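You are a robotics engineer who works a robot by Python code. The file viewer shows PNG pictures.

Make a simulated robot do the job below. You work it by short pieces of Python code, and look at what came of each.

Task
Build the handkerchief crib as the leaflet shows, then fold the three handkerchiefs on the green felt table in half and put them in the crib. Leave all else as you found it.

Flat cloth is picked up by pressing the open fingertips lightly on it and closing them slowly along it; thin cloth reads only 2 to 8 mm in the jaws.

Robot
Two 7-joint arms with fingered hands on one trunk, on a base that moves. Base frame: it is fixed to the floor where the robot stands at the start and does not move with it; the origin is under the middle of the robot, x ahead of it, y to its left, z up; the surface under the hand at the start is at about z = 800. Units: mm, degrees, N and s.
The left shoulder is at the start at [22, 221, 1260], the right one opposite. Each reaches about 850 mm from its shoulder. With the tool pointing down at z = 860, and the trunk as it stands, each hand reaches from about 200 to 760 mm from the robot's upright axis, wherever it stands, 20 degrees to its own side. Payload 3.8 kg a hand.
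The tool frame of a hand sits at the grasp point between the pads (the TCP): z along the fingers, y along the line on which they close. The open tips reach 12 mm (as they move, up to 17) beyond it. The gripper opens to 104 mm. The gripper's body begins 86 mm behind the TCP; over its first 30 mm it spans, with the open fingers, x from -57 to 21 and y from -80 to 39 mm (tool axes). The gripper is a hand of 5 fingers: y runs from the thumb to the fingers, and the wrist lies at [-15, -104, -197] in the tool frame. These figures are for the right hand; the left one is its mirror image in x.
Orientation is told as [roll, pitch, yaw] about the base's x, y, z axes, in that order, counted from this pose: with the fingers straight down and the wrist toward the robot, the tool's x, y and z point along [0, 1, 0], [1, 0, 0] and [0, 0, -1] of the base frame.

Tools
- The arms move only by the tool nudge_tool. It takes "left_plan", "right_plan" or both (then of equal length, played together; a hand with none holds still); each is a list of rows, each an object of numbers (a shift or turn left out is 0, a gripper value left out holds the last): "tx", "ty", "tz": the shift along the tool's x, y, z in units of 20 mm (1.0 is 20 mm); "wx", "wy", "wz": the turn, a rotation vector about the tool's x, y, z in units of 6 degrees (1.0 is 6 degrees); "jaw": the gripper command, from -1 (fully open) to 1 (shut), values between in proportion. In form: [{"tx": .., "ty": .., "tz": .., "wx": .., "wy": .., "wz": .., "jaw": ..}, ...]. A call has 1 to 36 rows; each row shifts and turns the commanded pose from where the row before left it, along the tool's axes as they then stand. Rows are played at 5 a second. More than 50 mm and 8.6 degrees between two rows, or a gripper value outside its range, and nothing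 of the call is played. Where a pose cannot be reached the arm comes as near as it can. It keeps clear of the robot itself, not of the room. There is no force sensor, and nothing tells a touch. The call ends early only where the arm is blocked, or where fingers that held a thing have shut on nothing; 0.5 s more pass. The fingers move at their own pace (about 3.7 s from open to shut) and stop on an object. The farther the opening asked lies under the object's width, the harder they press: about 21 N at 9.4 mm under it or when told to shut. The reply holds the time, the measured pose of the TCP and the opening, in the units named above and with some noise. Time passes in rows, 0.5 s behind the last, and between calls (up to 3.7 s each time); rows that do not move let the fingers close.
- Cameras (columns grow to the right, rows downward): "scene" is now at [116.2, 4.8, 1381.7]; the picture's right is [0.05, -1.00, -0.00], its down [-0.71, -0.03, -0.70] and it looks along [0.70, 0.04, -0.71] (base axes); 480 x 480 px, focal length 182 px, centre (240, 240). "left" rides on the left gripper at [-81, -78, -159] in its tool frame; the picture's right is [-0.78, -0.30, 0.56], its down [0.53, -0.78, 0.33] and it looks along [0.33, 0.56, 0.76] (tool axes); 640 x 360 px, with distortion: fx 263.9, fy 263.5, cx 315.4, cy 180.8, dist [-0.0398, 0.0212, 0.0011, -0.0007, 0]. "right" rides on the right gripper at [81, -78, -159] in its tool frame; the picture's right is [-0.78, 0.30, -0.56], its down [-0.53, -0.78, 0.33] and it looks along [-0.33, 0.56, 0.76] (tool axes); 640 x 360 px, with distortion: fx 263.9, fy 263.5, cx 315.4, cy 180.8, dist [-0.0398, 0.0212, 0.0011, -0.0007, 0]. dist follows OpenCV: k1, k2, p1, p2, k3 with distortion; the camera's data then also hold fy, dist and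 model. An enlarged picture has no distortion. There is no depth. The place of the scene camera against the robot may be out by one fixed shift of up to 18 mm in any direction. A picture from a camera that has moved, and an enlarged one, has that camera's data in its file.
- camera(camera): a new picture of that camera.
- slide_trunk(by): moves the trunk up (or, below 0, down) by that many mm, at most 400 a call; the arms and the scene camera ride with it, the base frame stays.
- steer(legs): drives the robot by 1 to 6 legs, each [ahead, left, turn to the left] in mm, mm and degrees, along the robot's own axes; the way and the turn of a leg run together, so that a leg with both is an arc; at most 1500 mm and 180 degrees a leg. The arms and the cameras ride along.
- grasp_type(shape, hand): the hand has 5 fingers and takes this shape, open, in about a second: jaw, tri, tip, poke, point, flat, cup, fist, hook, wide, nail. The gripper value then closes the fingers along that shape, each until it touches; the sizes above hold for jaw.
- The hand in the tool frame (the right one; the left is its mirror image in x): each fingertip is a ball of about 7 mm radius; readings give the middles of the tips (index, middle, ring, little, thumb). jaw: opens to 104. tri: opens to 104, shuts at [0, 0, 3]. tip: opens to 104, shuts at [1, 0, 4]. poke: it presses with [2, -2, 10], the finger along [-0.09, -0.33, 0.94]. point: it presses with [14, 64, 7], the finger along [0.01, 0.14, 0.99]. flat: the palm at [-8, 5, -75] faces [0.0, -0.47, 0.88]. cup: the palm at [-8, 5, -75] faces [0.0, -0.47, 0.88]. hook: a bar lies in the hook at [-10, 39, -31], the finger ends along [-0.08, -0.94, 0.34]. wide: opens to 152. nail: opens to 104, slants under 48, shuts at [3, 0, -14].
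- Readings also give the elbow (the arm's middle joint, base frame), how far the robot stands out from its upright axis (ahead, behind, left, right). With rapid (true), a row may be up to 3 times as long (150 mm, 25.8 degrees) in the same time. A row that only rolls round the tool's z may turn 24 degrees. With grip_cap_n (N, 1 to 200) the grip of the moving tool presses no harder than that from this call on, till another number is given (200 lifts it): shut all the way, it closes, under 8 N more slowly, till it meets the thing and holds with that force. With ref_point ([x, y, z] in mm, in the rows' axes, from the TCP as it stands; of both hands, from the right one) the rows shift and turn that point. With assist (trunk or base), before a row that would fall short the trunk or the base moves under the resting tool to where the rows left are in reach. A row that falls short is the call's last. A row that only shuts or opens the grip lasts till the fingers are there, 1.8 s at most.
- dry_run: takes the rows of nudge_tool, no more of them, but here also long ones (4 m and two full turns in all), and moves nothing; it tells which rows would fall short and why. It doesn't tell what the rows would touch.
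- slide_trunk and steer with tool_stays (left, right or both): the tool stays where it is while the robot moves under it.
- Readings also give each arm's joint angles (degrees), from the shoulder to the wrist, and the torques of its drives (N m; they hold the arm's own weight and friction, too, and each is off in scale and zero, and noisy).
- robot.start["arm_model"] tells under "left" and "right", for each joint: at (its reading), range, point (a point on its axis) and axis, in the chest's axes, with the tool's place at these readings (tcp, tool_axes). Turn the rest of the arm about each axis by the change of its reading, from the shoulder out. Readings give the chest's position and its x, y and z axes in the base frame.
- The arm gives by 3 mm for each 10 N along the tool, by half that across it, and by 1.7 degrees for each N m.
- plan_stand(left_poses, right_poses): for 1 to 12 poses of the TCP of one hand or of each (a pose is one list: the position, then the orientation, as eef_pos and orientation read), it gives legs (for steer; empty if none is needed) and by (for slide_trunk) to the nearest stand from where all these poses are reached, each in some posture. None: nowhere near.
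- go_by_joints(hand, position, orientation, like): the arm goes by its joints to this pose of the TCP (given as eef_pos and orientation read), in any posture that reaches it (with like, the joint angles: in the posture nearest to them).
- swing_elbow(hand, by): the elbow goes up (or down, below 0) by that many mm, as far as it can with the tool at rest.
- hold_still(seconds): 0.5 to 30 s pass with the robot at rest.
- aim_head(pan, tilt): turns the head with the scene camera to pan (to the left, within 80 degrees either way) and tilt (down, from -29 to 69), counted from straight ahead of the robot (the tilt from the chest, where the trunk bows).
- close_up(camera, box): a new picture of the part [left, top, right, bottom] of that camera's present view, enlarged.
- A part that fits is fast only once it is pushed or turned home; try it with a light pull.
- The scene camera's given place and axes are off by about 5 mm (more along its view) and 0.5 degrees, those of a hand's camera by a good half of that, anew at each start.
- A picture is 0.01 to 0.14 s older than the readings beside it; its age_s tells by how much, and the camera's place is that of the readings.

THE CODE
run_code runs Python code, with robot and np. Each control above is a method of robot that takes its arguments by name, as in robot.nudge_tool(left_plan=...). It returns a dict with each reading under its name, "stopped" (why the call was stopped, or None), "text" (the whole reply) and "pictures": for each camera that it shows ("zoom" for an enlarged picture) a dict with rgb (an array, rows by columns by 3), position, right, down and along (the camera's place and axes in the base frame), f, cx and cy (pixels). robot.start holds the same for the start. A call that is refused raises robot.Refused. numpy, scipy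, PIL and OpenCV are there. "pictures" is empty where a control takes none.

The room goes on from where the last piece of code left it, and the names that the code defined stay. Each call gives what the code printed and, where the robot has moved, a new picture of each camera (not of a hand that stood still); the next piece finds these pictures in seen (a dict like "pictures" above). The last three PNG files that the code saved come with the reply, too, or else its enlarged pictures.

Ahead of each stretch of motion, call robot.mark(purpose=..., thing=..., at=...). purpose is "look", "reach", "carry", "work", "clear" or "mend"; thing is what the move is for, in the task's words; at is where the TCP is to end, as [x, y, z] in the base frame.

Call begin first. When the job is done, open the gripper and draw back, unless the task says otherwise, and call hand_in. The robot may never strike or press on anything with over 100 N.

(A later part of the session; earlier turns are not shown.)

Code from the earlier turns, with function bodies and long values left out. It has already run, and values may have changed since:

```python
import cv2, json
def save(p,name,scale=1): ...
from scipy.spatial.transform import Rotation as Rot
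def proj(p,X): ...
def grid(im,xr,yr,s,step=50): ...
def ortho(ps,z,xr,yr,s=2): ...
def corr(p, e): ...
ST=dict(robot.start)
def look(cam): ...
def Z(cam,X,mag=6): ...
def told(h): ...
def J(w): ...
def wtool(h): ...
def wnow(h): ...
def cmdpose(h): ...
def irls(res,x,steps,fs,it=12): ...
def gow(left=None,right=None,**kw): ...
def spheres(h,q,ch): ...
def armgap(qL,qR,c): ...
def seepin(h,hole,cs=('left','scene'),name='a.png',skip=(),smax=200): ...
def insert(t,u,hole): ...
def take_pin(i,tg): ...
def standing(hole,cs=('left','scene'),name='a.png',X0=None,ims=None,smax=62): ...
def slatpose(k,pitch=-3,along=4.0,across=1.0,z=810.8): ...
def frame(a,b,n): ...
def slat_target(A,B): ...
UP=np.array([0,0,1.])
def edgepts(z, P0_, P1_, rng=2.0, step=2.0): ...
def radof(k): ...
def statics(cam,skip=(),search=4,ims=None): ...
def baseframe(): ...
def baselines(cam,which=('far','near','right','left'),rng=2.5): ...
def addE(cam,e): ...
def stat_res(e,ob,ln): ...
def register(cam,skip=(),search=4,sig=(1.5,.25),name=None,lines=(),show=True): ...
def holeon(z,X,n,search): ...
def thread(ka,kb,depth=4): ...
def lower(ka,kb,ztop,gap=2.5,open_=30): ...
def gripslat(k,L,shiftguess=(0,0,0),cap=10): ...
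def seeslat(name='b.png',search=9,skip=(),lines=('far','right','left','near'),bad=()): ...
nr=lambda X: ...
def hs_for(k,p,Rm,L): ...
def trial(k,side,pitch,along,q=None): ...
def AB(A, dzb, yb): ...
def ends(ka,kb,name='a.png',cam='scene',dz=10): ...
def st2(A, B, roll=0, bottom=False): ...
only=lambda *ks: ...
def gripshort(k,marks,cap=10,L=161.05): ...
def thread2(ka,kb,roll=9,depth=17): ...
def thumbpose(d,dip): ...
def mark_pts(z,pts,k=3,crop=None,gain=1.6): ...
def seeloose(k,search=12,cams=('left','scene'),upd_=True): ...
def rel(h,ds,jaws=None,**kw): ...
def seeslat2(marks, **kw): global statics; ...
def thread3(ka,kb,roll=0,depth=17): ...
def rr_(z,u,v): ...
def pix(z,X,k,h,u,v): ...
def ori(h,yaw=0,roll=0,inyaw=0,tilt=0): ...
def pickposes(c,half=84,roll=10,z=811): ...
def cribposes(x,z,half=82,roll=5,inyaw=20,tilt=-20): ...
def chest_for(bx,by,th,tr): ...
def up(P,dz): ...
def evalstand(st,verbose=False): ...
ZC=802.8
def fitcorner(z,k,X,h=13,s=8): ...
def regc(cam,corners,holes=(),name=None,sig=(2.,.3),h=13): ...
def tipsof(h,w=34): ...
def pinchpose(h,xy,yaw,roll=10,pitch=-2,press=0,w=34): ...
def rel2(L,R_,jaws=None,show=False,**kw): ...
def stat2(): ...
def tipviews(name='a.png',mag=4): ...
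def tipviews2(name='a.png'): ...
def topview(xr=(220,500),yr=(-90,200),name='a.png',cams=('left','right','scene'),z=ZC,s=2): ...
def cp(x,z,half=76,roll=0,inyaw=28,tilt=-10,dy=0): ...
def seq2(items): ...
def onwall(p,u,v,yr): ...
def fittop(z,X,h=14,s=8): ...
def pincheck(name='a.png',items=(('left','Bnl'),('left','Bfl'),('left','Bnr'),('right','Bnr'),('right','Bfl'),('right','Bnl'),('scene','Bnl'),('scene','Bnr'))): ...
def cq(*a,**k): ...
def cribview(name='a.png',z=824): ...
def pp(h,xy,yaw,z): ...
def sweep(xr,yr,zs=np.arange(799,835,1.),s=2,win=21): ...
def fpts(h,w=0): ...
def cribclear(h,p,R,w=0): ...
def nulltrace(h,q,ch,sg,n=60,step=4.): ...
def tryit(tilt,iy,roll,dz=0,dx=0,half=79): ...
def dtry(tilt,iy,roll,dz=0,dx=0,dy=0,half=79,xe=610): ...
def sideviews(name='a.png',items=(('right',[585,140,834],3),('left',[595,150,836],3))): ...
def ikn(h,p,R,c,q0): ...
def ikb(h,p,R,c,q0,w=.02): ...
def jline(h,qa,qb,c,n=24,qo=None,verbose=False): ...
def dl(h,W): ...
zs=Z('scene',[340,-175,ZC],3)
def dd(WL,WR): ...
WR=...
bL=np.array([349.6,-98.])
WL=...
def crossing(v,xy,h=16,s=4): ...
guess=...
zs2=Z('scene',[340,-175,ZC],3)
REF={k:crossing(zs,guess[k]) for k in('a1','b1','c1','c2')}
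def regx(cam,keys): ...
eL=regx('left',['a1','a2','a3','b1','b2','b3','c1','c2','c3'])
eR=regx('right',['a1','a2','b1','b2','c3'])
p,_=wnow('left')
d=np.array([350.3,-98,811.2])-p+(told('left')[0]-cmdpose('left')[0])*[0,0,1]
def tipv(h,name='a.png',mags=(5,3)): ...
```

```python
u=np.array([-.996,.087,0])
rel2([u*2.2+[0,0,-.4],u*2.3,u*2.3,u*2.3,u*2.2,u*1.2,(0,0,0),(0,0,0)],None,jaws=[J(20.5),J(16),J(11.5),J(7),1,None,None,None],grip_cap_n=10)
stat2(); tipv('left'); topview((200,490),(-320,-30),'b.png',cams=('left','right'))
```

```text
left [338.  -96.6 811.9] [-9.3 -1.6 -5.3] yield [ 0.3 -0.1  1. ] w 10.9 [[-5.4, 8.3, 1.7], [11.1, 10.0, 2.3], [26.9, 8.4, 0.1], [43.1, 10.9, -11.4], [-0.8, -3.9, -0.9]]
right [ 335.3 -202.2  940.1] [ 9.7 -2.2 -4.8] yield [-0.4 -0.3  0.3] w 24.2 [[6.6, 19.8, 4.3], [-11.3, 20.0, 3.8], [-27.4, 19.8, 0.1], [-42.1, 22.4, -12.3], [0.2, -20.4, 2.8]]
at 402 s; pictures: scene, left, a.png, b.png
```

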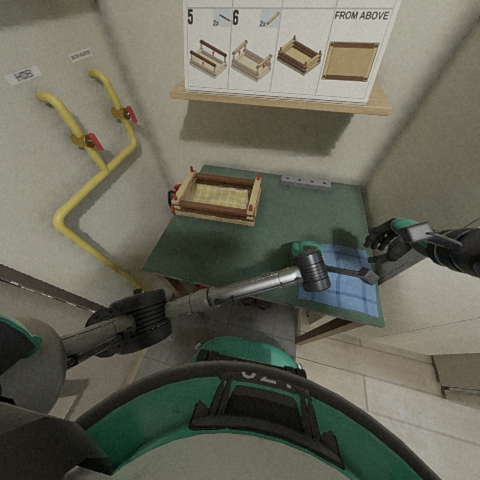

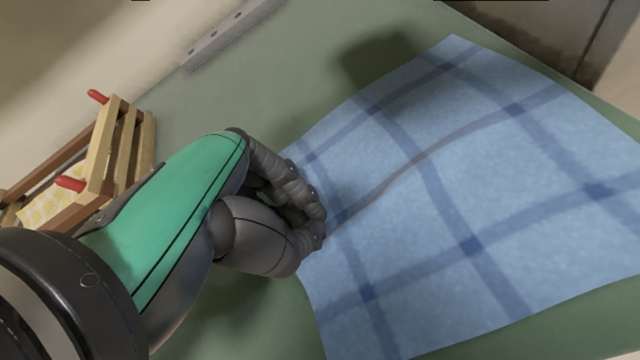

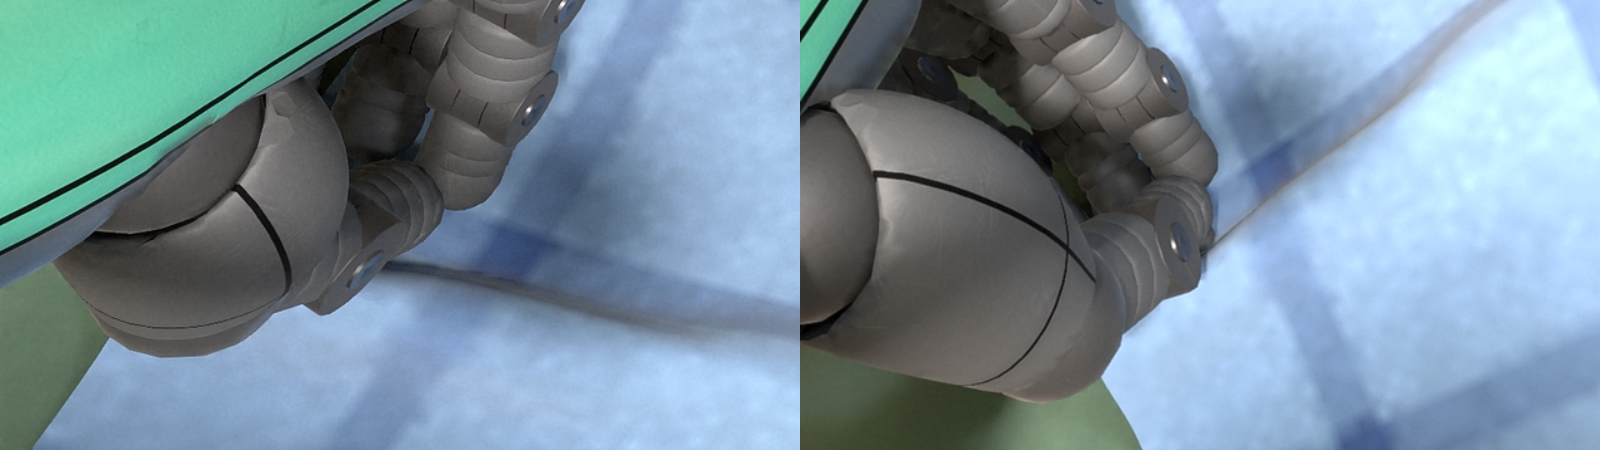

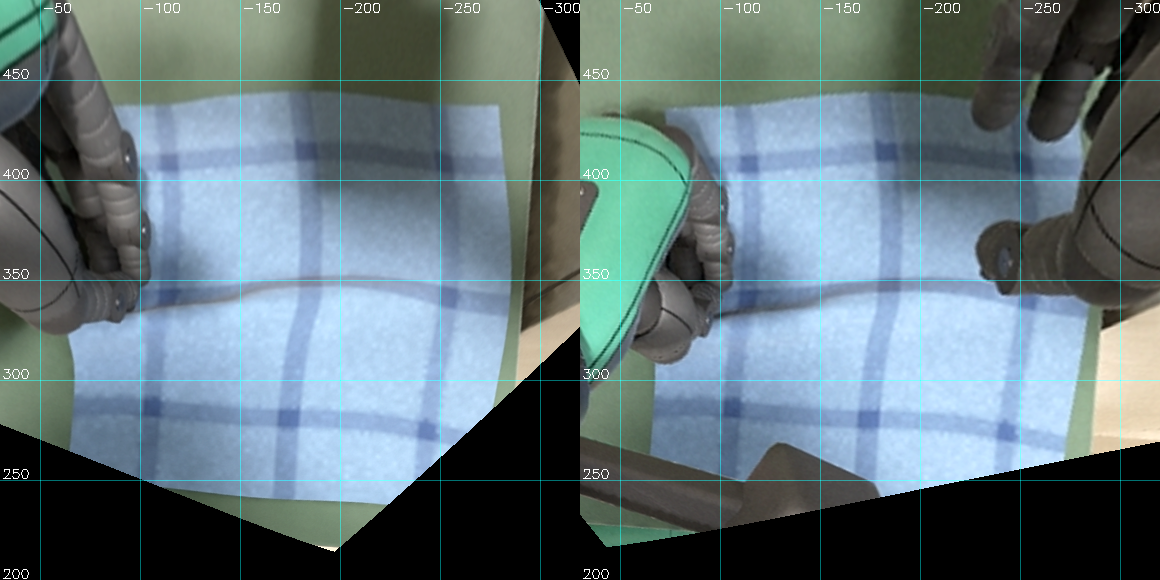

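```python
ims=[]
for cam in('right','left'):
    look(cam); z=Z(cam,np.array([338,-106,807.]),6); ims.append(cv2.resize(np.clip(z['rgb']*1.4,0,255).astype(np.uint8),(800,450)))
    globals()['zz'+cam]=z
save(np.hstack(ims),'a.png',1)
xr=(300,380); yr=(-135,-85); ims=[]
for z in(803,806,809,812):
    ims.append(np.vstack([grid(ortho([v],z,xr,yr,6),xr,yr,6,10) for v in(zzleft,zzright)]))
save(np.clip(np.hstack(ims)*1.3,0,255).astype(np.uint8),'b.png',1); print(zzleft['position'],zzright['position'])
```

```text
[ 250.42 -143.02  979.85] [ 257.2  -142.25 1106.65]
at 402 s; pictures: a.png, b.png
```

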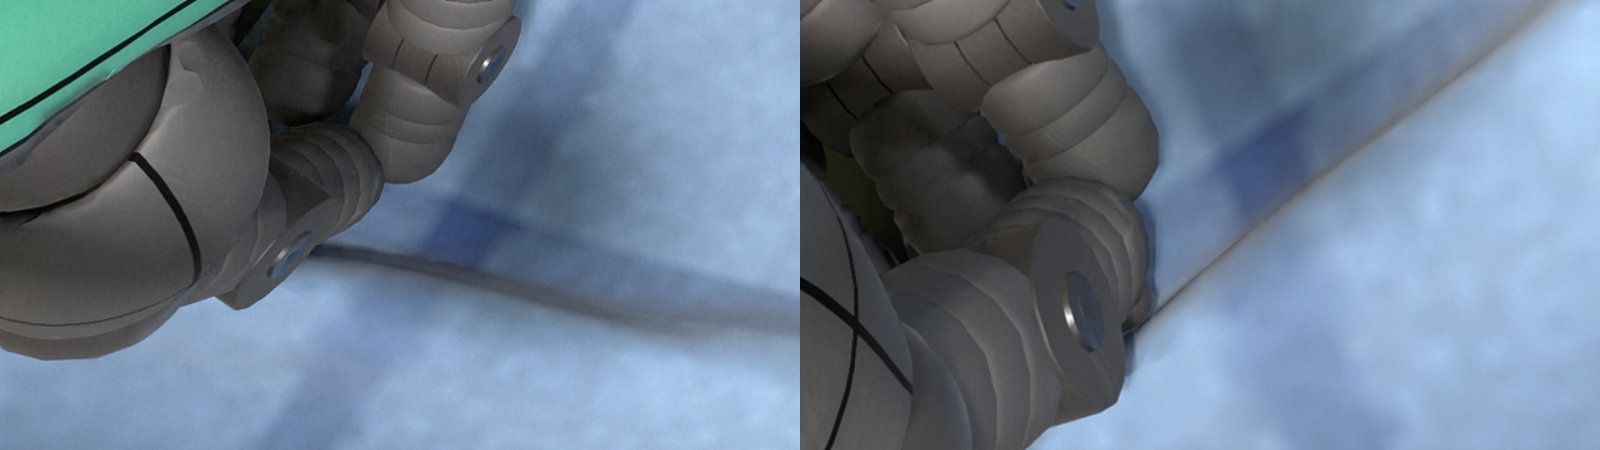

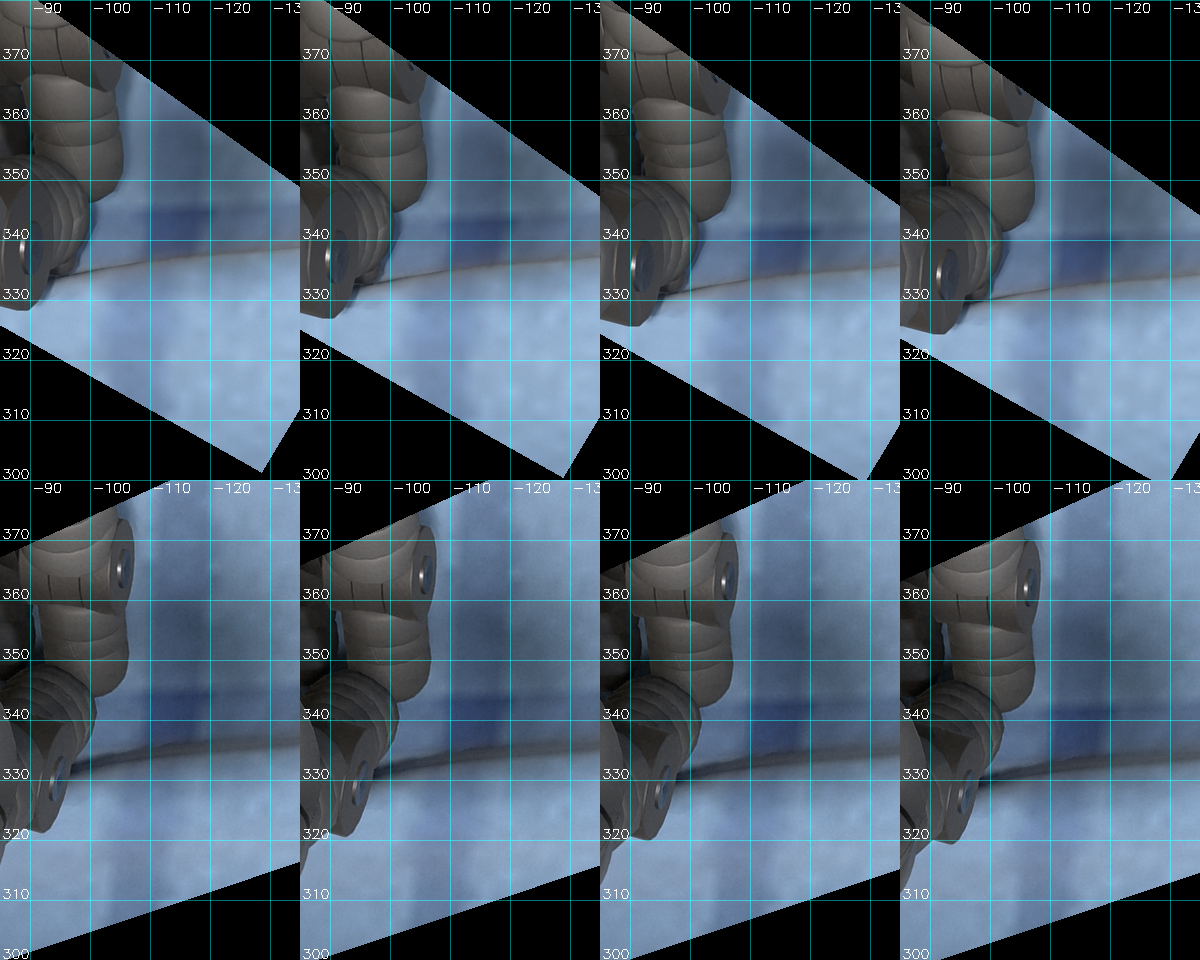

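```python
robot.mark(purpose='mend',thing='blue handkerchief',at=[343,-97,826])
rel2([(0,0,6),(1,0,6),(2,-.2,3),(2,-.2,0),(0,0,0),(0,0,0),(0,0,0)],None,jaws=[None,J(36),None,None,None,None,None])
stat2(); tipv('left'); topview((200,490),(-320,-30),'b.png',cams=('left','right'))
```

```text
left [342.8 -96.7 825.6] [-9.4 -1.5 -5.2] yield [-0.   0.2 -0.6] w 35.9 [[-6.3, 25.1, 4.8], [11.2, 25.1, 4.5], [26.6, 25.7, -0.3], [42.4, 27.9, -12.0], [0.7, -25.7, 3.2]]
right [ 335.4 -202.3  940.1] [ 9.7 -2.2 -4.8] yield [-0.3 -0.4  0.3] w 24.2 [[6.6, 19.8, 4.3], [-11.3, 20.0, 3.8], [-27.4, 19.8, 0.1], [-42.1, 22.4, -12.3], [0.2, -20.4, 2.8]]
at 403 s; pictures: scene, left, a.png, b.png
```

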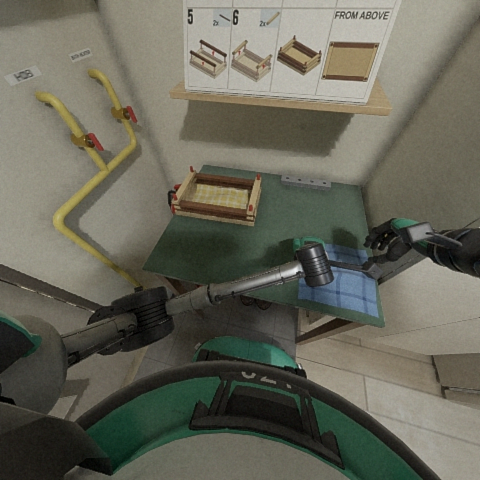

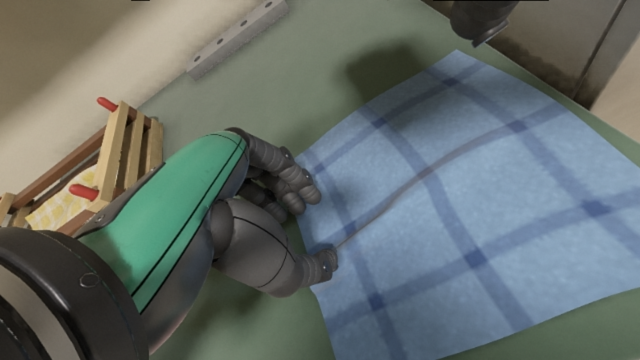

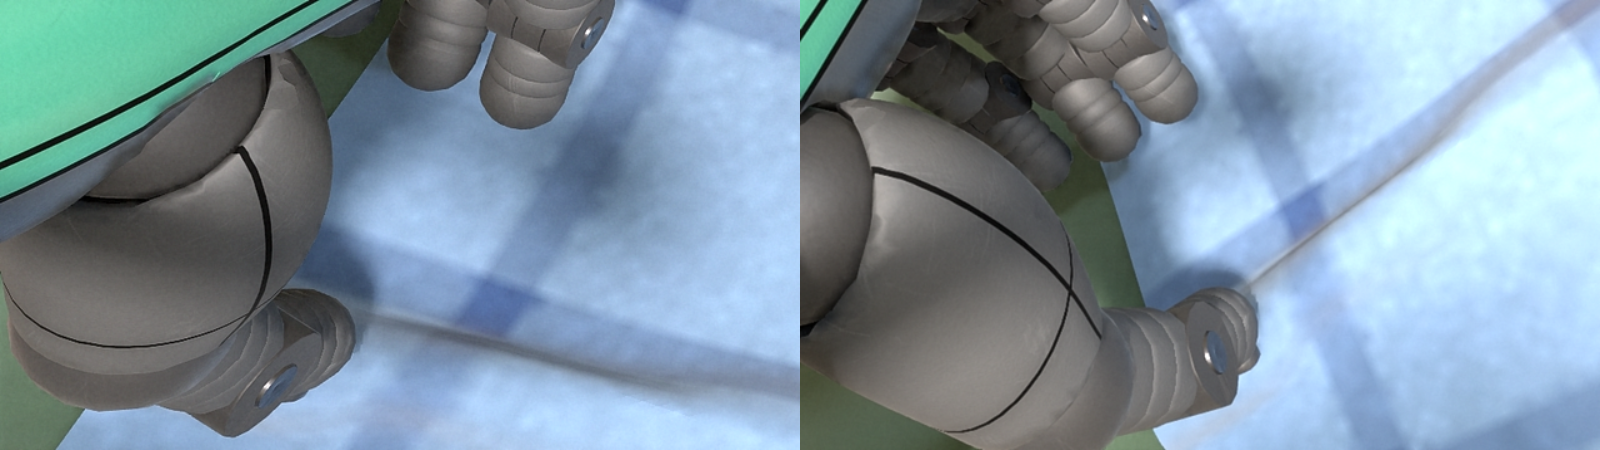

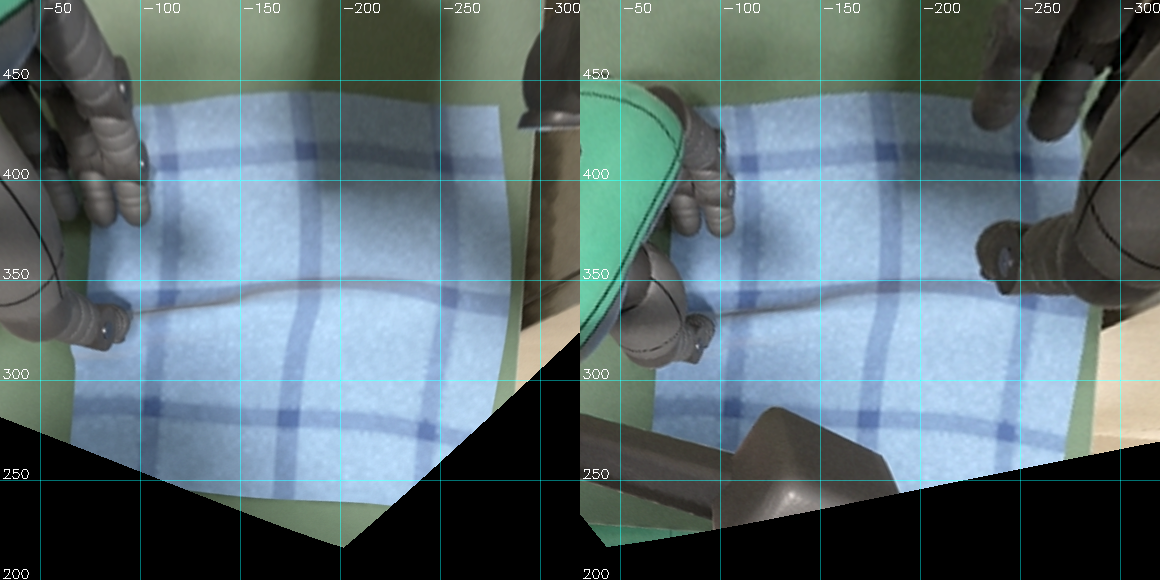

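```python
xr=(270,380); yr=(-200,-50); ims=[]
for cam in('left','right'):
    v=look(cam); z=Z(cam,np.array([325,-120,805.]),2.2); im=ortho([z],ZC,xr,yr,5).astype(np.float32)
    im=np.clip((im-im[200:400,300:600].mean((0,1)))*3+128,0,255).astype(np.uint8); ims.append(grid(im,xr,yr,5,10))
save(np.hstack(ims),'a.png',1)
```

```text
at 403 s; pictures: a.png
```

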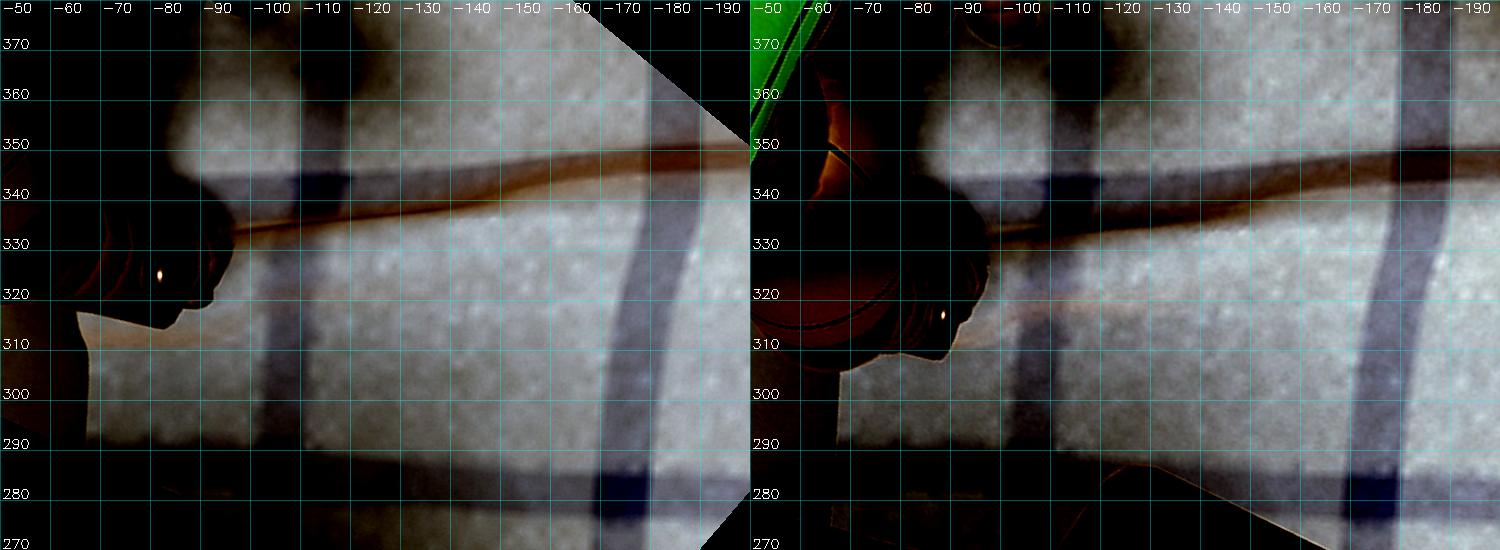

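```python
robot.mark(purpose='mend',thing='blue handkerchief',at=[342,-97,812])
p,Rw=wnow('left'); Rn=Rot.from_euler('y',-1.2,degrees=True).as_matrix()@Rw
yz=(told('left')[0]-cmdpose('left')[0])[2]
gow(left=[(np.array([342,-97.3,818+yz]),Rn,1),(np.array([342,-97.3,813.5+yz]),Rn,1),(np.array([342,-97.3,811.3+yz]),Rn,1)],smooth=False,show=False)
stat2(); print(ST['left_fingertips'])
rel2([(-.7,0,0),(-.7,0,0),(-.6,0,0),(0,0,0)],None,jaws=[J(18),None,None,None],grip_cap_n=14)
stat2(); tipv('left'); topview((200,490),(-320,-30),'b.png',cams=('left','right'))
```

```text
left [341.8 -98.  812.9] [-9.7 -2.6 -5.2] yield [-0.2 -1.   1.6] w 36.3 [[-6.3, 25.1, 4.8], [11.2, 25.1, 4.5], [26.6, 25.7, -0.3], [42.4, 27.9, -12.0], [-0.2, -24.3, 3.2]]
right [ 335.1 -202.1  940.2] [ 9.7 -2.2 -4.8] yield [-0.6 -0.3  0.4] w 24.2 [[6.6, 19.8, 4.3], [-11.3, 20.0, 3.8], [-27.4, 19.8, 0.1], [-42.1, 22.4, -12.3], [0.2, -20.4, 2.8]]
[[-6.3, 25.1, 4.8], [11.2, 25.1, 4.5], [26.6, 25.7, -0.3], [42.4, 27.9, -12.0], [-0.2, -24.3, 3.2]]
left [340.7 -98.1 812.3] [-9.6 -2.8 -5.2] yield [ 0.7 -0.7  1.3] w 14.0 [[-6.2, 12.6, 3.8], [10.9, 12.8, 2.7], [27.3, 8.8, 0.9], [41.9, 10.4, -12.8], [-0.1, -12.5, 2.4]]
right [ 335.3 -202.1  940.1] [ 9.7 -2.2 -4.8] yield [-0.3 -0.3  0.3] w 24.2 [[6.6, 19.8, 4.3], [-11.3, 20.0, 3.8], [-27.4, 19.8, 0.1], [-42.1, 22.4, -12.3], [0.2, -20.4, 2.8]]
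at 406 s; pictures: scene, left, a.png, b.png
```

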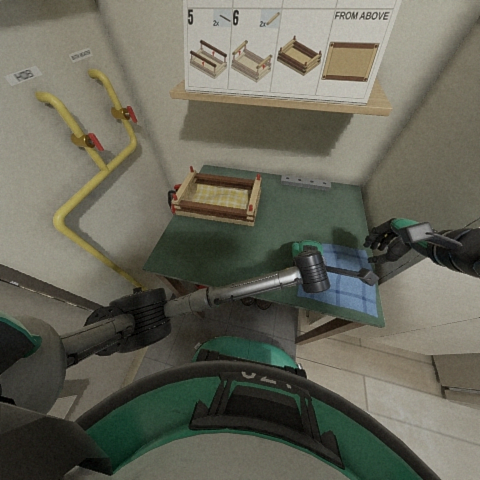

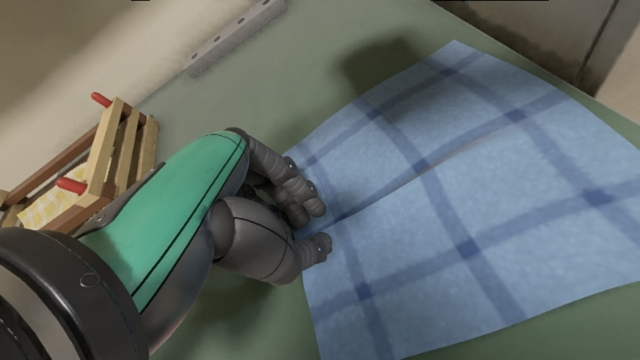

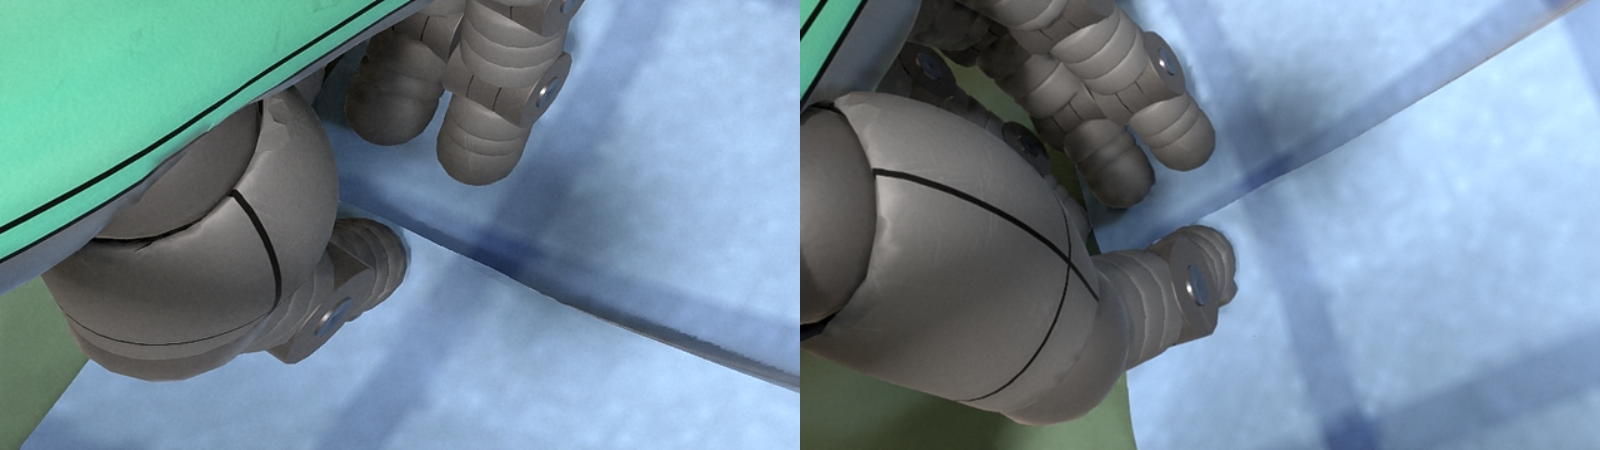

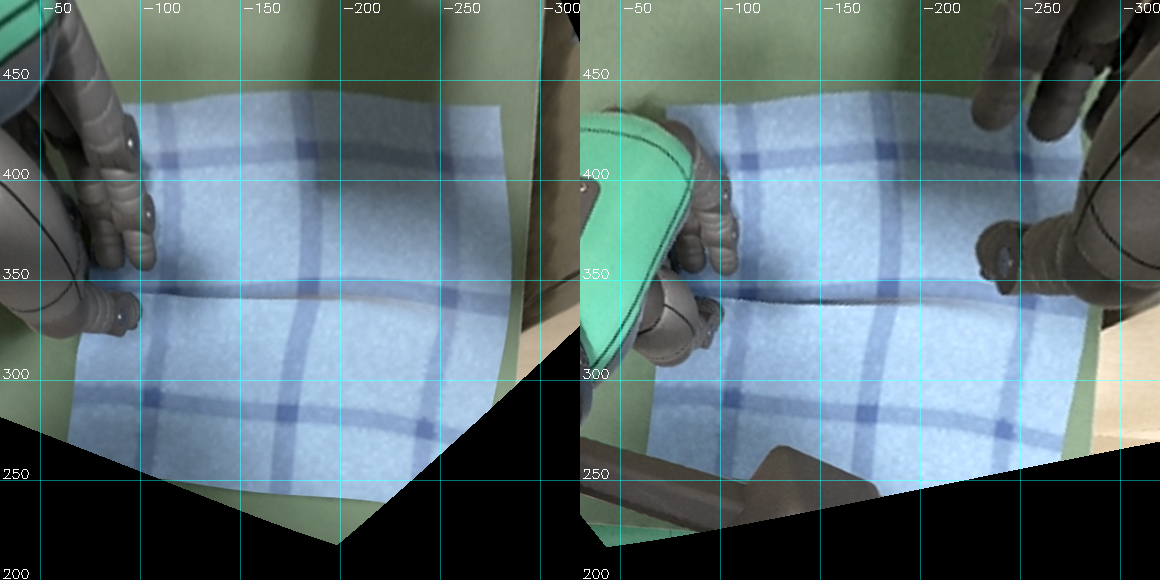

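```python
p,Rw=wnow('left'); Rn=ori('left',-5.2,2.5,0,-2.0)
gow(left=[(p+[0,0,-1.2],Rn,2)],smooth=False,show=True)
stat2()
rel2([(-2,.2,0),(-2,.2,0),(-1,.1,0),(0,0,0),(0,0,0)],None,jaws=[1,None,None,None,None],grip_cap_n=12)
stat2(); tipv('left',mags=(6,4)); topview((200,490),(-320,-30),'b.png',cams=('left','right'))
```

```text
left rows 2 {'table': (42, 'hand', 0)}
t 407.3 stopped None
left [336.9, -101.9, 813.8] [-2.7, -2.1, -5.3] w 14.4 q [30.4, 0.1, -67.9, 94.6, -9.8, -84.7, 65.2] elb [116.9, 238.0, 955.9]
right [336.6, -202.5, 938.0] [9.5, -1.9, -4.8] w 24.2 q [-15.3, 72.2, 4.5, 140.2, 40.4, -62.5, 59.3] elb [-27.1, -454.9, 1121.0]
left [339.6 -97.7 811.4] [-2.2 -1.9 -5.1] yield [-0.4 -0.3  1.4] w 14.4 [[-6.2, 12.6, 3.8], [11.3, 12.7, 3.7], [27.1, 7.9, 0.4], [42.2, 9.9, -12.0], [-1.7, -13.1, 2.2]]
right [ 335.1 -202.2  940.2] [ 9.7 -2.2 -4.8] yield [-0.5 -0.3  0.4] w 24.2 [[6.6, 19.8, 4.3], [-11.3, 20.0, 3.8], [-27.4, 19.8, 0.1], [-42.1, 22.4, -12.3], [0.2, -20.4, 2.8]]
left [335.1 -97.4 810.2] [-2.2 -1.9 -5.1] yield [ 0.  -0.1  0.4] w 7.0 [[-6.2, 6.9, 2.7], [11.3, 7.0, 3.5], [27.1, 3.9, 0.4], [42.4, 6.7, -12.0], [0.4, -4.0, 0.0]]
right [ 335.5 -202.2  940.1] [ 9.7 -2.2 -4.8] yield [-0.2 -0.3  0.3] w 24.2 [[6.6, 19.8, 4.3], [-11.3, 20.0, 3.8], [-27.4, 19.8, 0.1], [-42.1, 22.4, -12.3], [0.2, -20.4, 2.8]]
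at 409 s; pictures: scene, left, a.png, b.png
```

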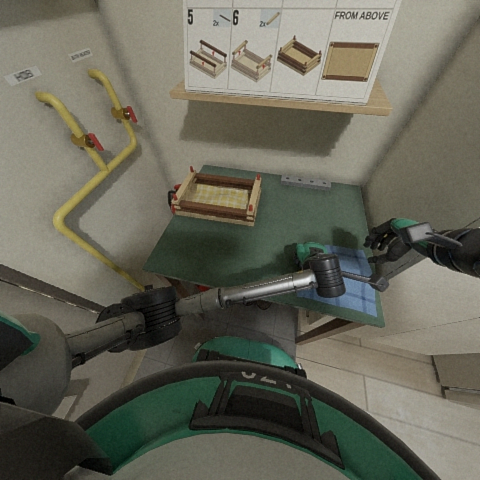

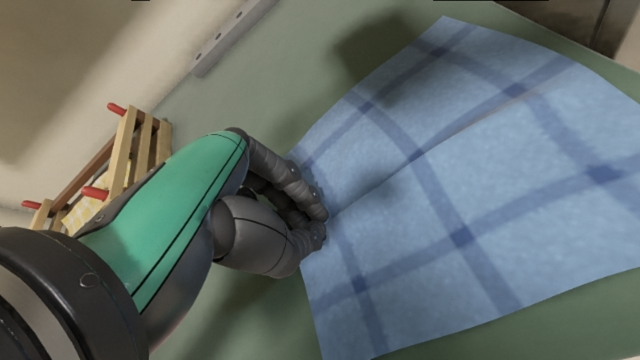

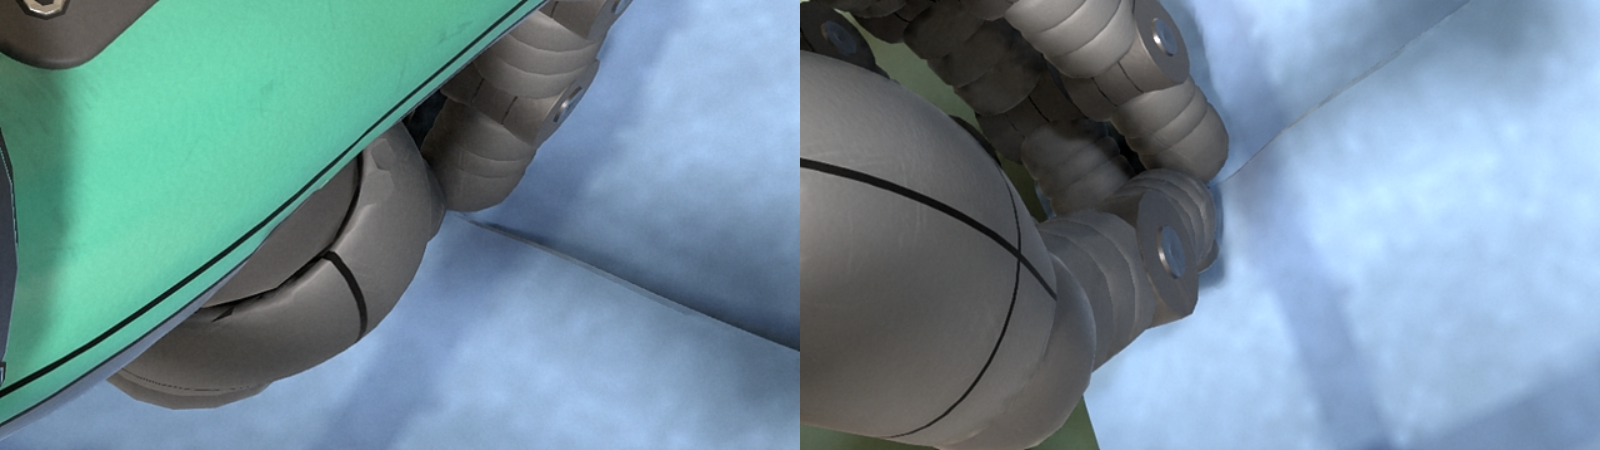

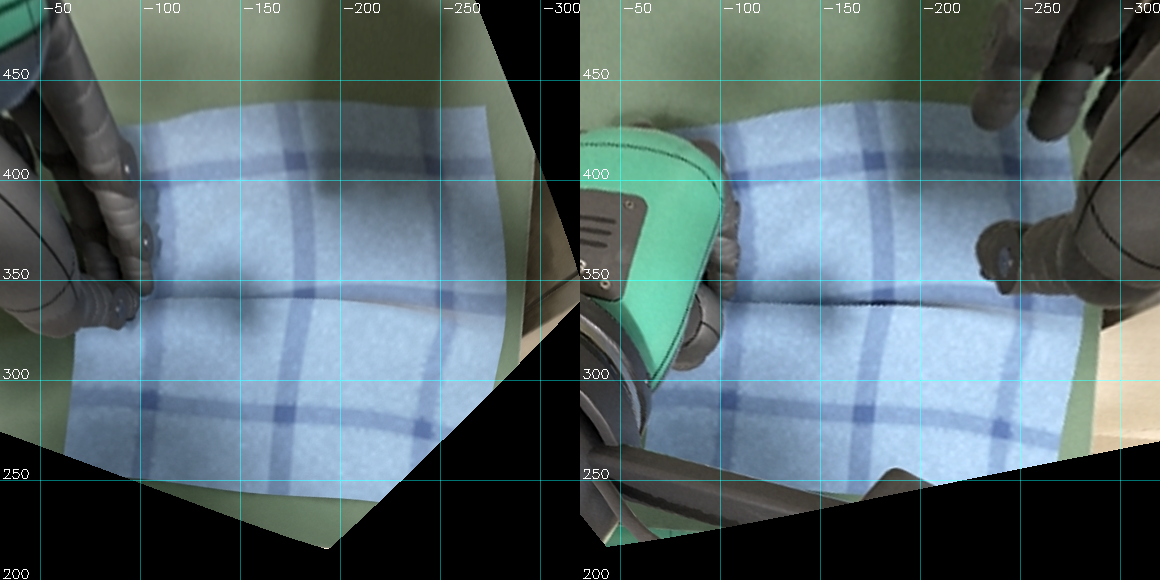

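```python
robot.mark(purpose='work',thing='blue handkerchief',at=[335,-97,833])
rel2([(0,0,3),(0,0,5),(0,0,7),(0,0,8)],None)
stat2(); tipv('left',mags=(5,3)); topview((200,490),(-320,-30),'b.png',cams=('left','right'))
```

```text
STOPPED stopped in row 4 (left hand): the held thing left the tool; the commanded pose is now the measured one
left [335.  -97.1 832.9] [-2.2 -1.9 -5.1] yield [-0.   0.8 -0.4] w 0.0 [[-5.4, 4.0, 2.9], [11.2, 3.6, 5.2], [27.7, 3.4, 0.9], [43.6, 5.9, -11.8], [0.0, -5.4, 2.9]]
right [ 335.4 -202.3  940.1] [ 9.7 -2.2 -4.8] yield [-0.2  0.6  0.2] w 24.2 [[6.6, 19.8, 4.3], [-11.3, 20.0, 3.8], [-27.4, 19.8, 0.1], [-42.1, 22.4, -12.3], [0.2, -20.4, 2.8]]
at 410 s; pictures: scene, left, a.png, b.png
```

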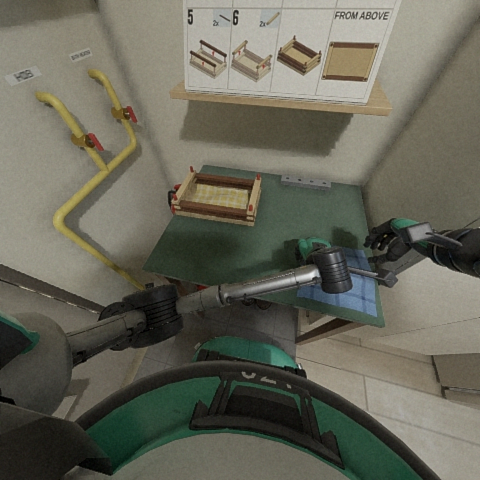

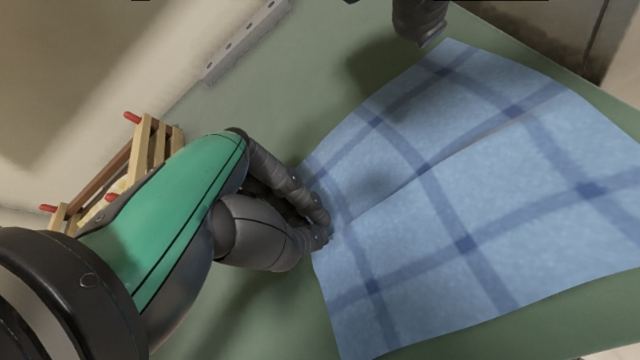

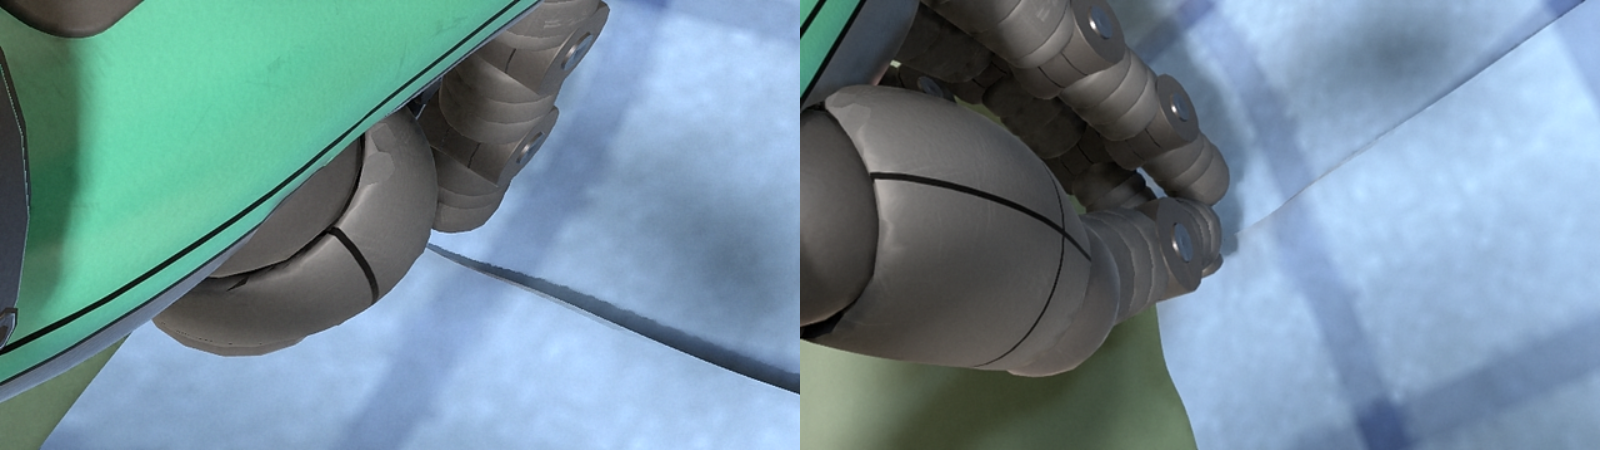

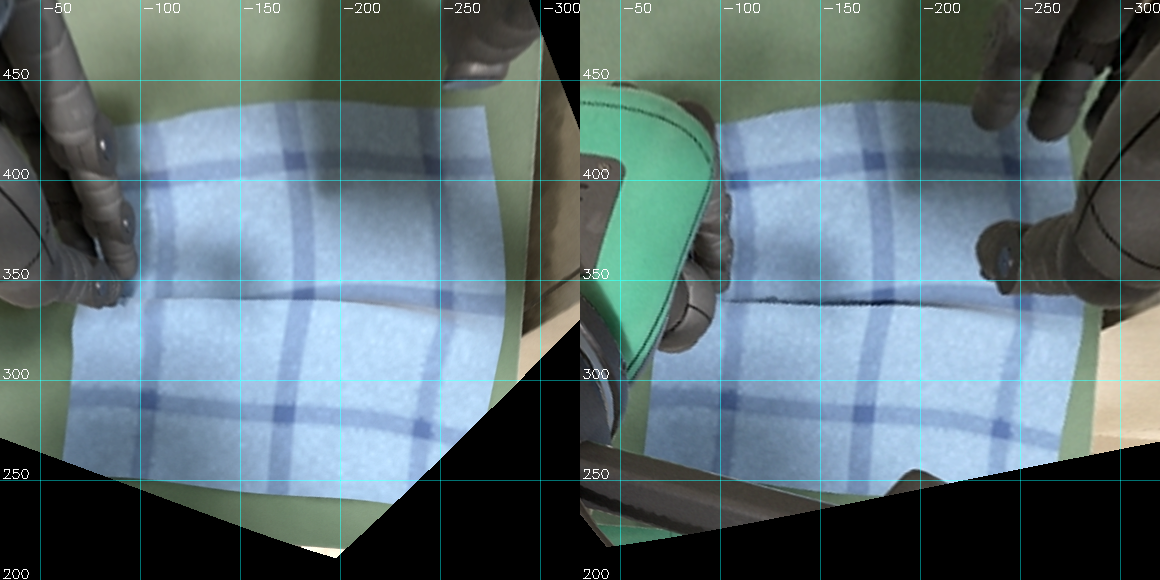

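```python
robot.mark(purpose='mend',thing='blue handkerchief',at=[338,-97,811])
p,Rw=wnow('left'); yz=(told('left')[0]-cmdpose('left')[0])[2]
d=np.array([338.0,-96.5,810.2+yz])-p
rel2([(d[0]/2,d[1],0),(d[0]/2,0,0),(0,0,-2),(0,0,-5),(0,0,(d[2]+7)*.5),(0,0,(d[2]+7)*.35),(0,0,(d[2]+7)*.15)],None,jaws=[J(23.5)]+[None]*6)
stat2(); tipv('left',mags=(5,4)); topview((200,490),(-320,-30),'b.png',cams=('left','right'))
```

```text
left [337.2 -97.2 812.4] [-2.2 -1.8 -5.1] yield [-0.9 -0.5  2.1] w 23.0 [[-6.4, 19.8, 4.0], [11.4, 18.9, 4.0], [27.7, 19.0, 0.4], [41.2, 20.6, -12.1], [0.7, -20.8, 3.7]]
right [ 334.9 -202.   940.5] [ 9.7 -2.3 -4.8] yield [-0.7  0.9  0.6] w 24.2 [[6.6, 19.8, 4.3], [-11.3, 20.0, 3.8], [-27.4, 19.8, 0.1], [-42.1, 22.4, -12.3], [0.2, -20.4, 2.8]]
at 412 s; pictures: scene, left, a.png, b.png
```

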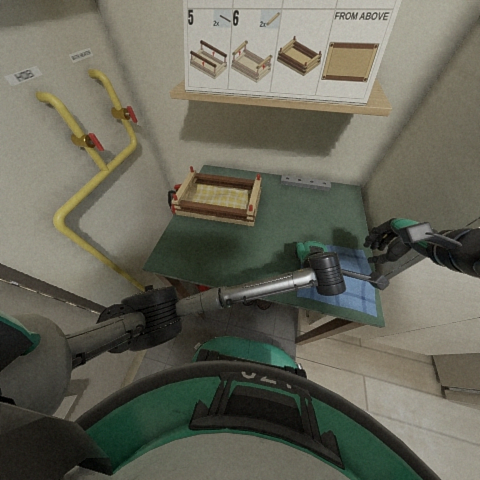

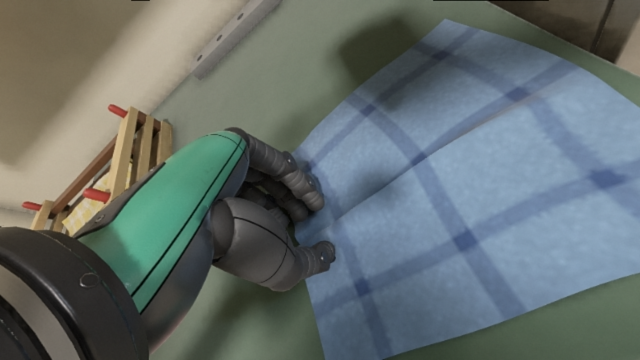

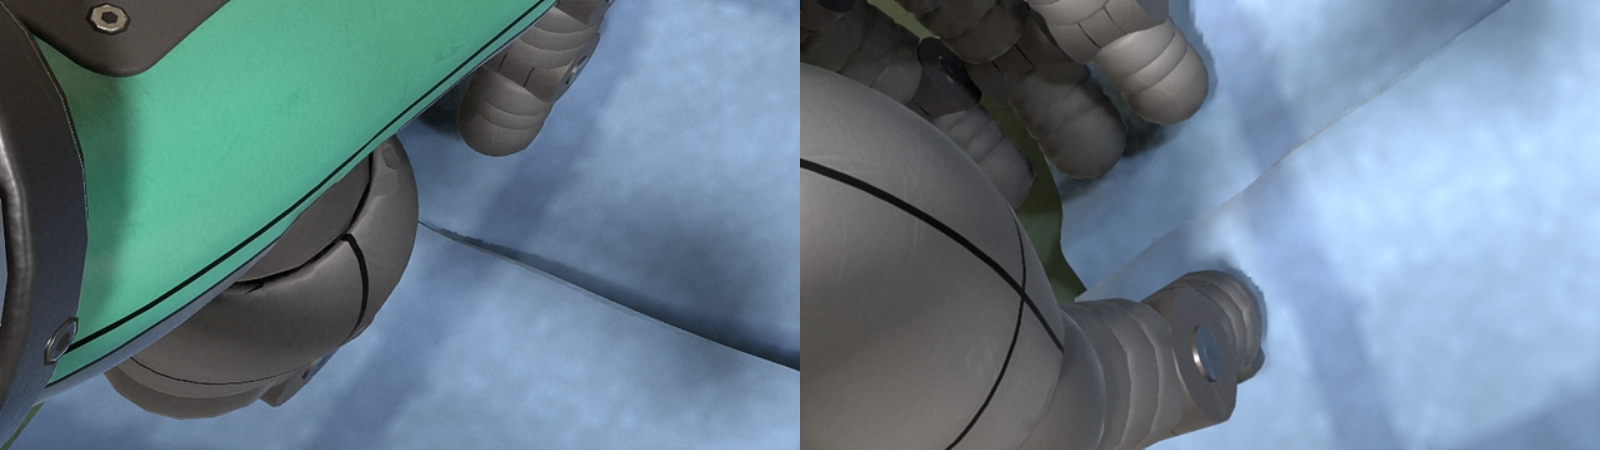

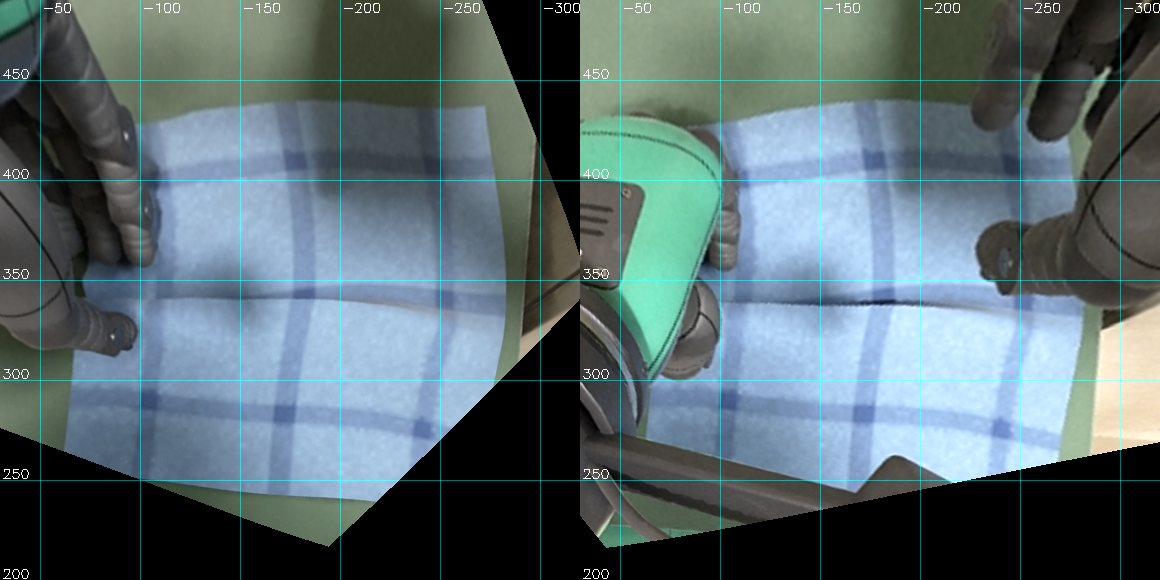

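```python
rel2([u*2.4,u*2.4+[0,0,.2],u*2.4+[0,0,.5],u*2.0+[0,0,.6],(0,0,0),(0,0,0),(0,0,0)],None,jaws=[1]+[None]*6,grip_cap_n=12)
stat2(); tipv('left',mags=(6,5)); topview((200,490),(-320,-30),'b.png',cams=('left','right'))
```

```text
left [328.8 -96.  813.9] [-2.3 -2.  -5.1] yield [-0.  -0.3  2.2] w 0.0 [[-6.4, -1.7, 2.4], [11.3, 2.4, 5.7], [27.4, -0.1, 0.0], [42.9, 1.1, -12.0], [1.0, -4.4, 3.3]]
right [ 335.2 -202.3  940.2] [ 9.7 -2.2 -4.8] yield [-0.4  0.6  0.4] w 24.2 [[6.6, 19.8, 4.3], [-11.3, 20.0, 3.8], [-27.4, 19.8, 0.1], [-42.1, 22.4, -12.3], [0.2, -20.4, 2.8]]
at 414 s; pictures: scene, left, a.png, b.png
```

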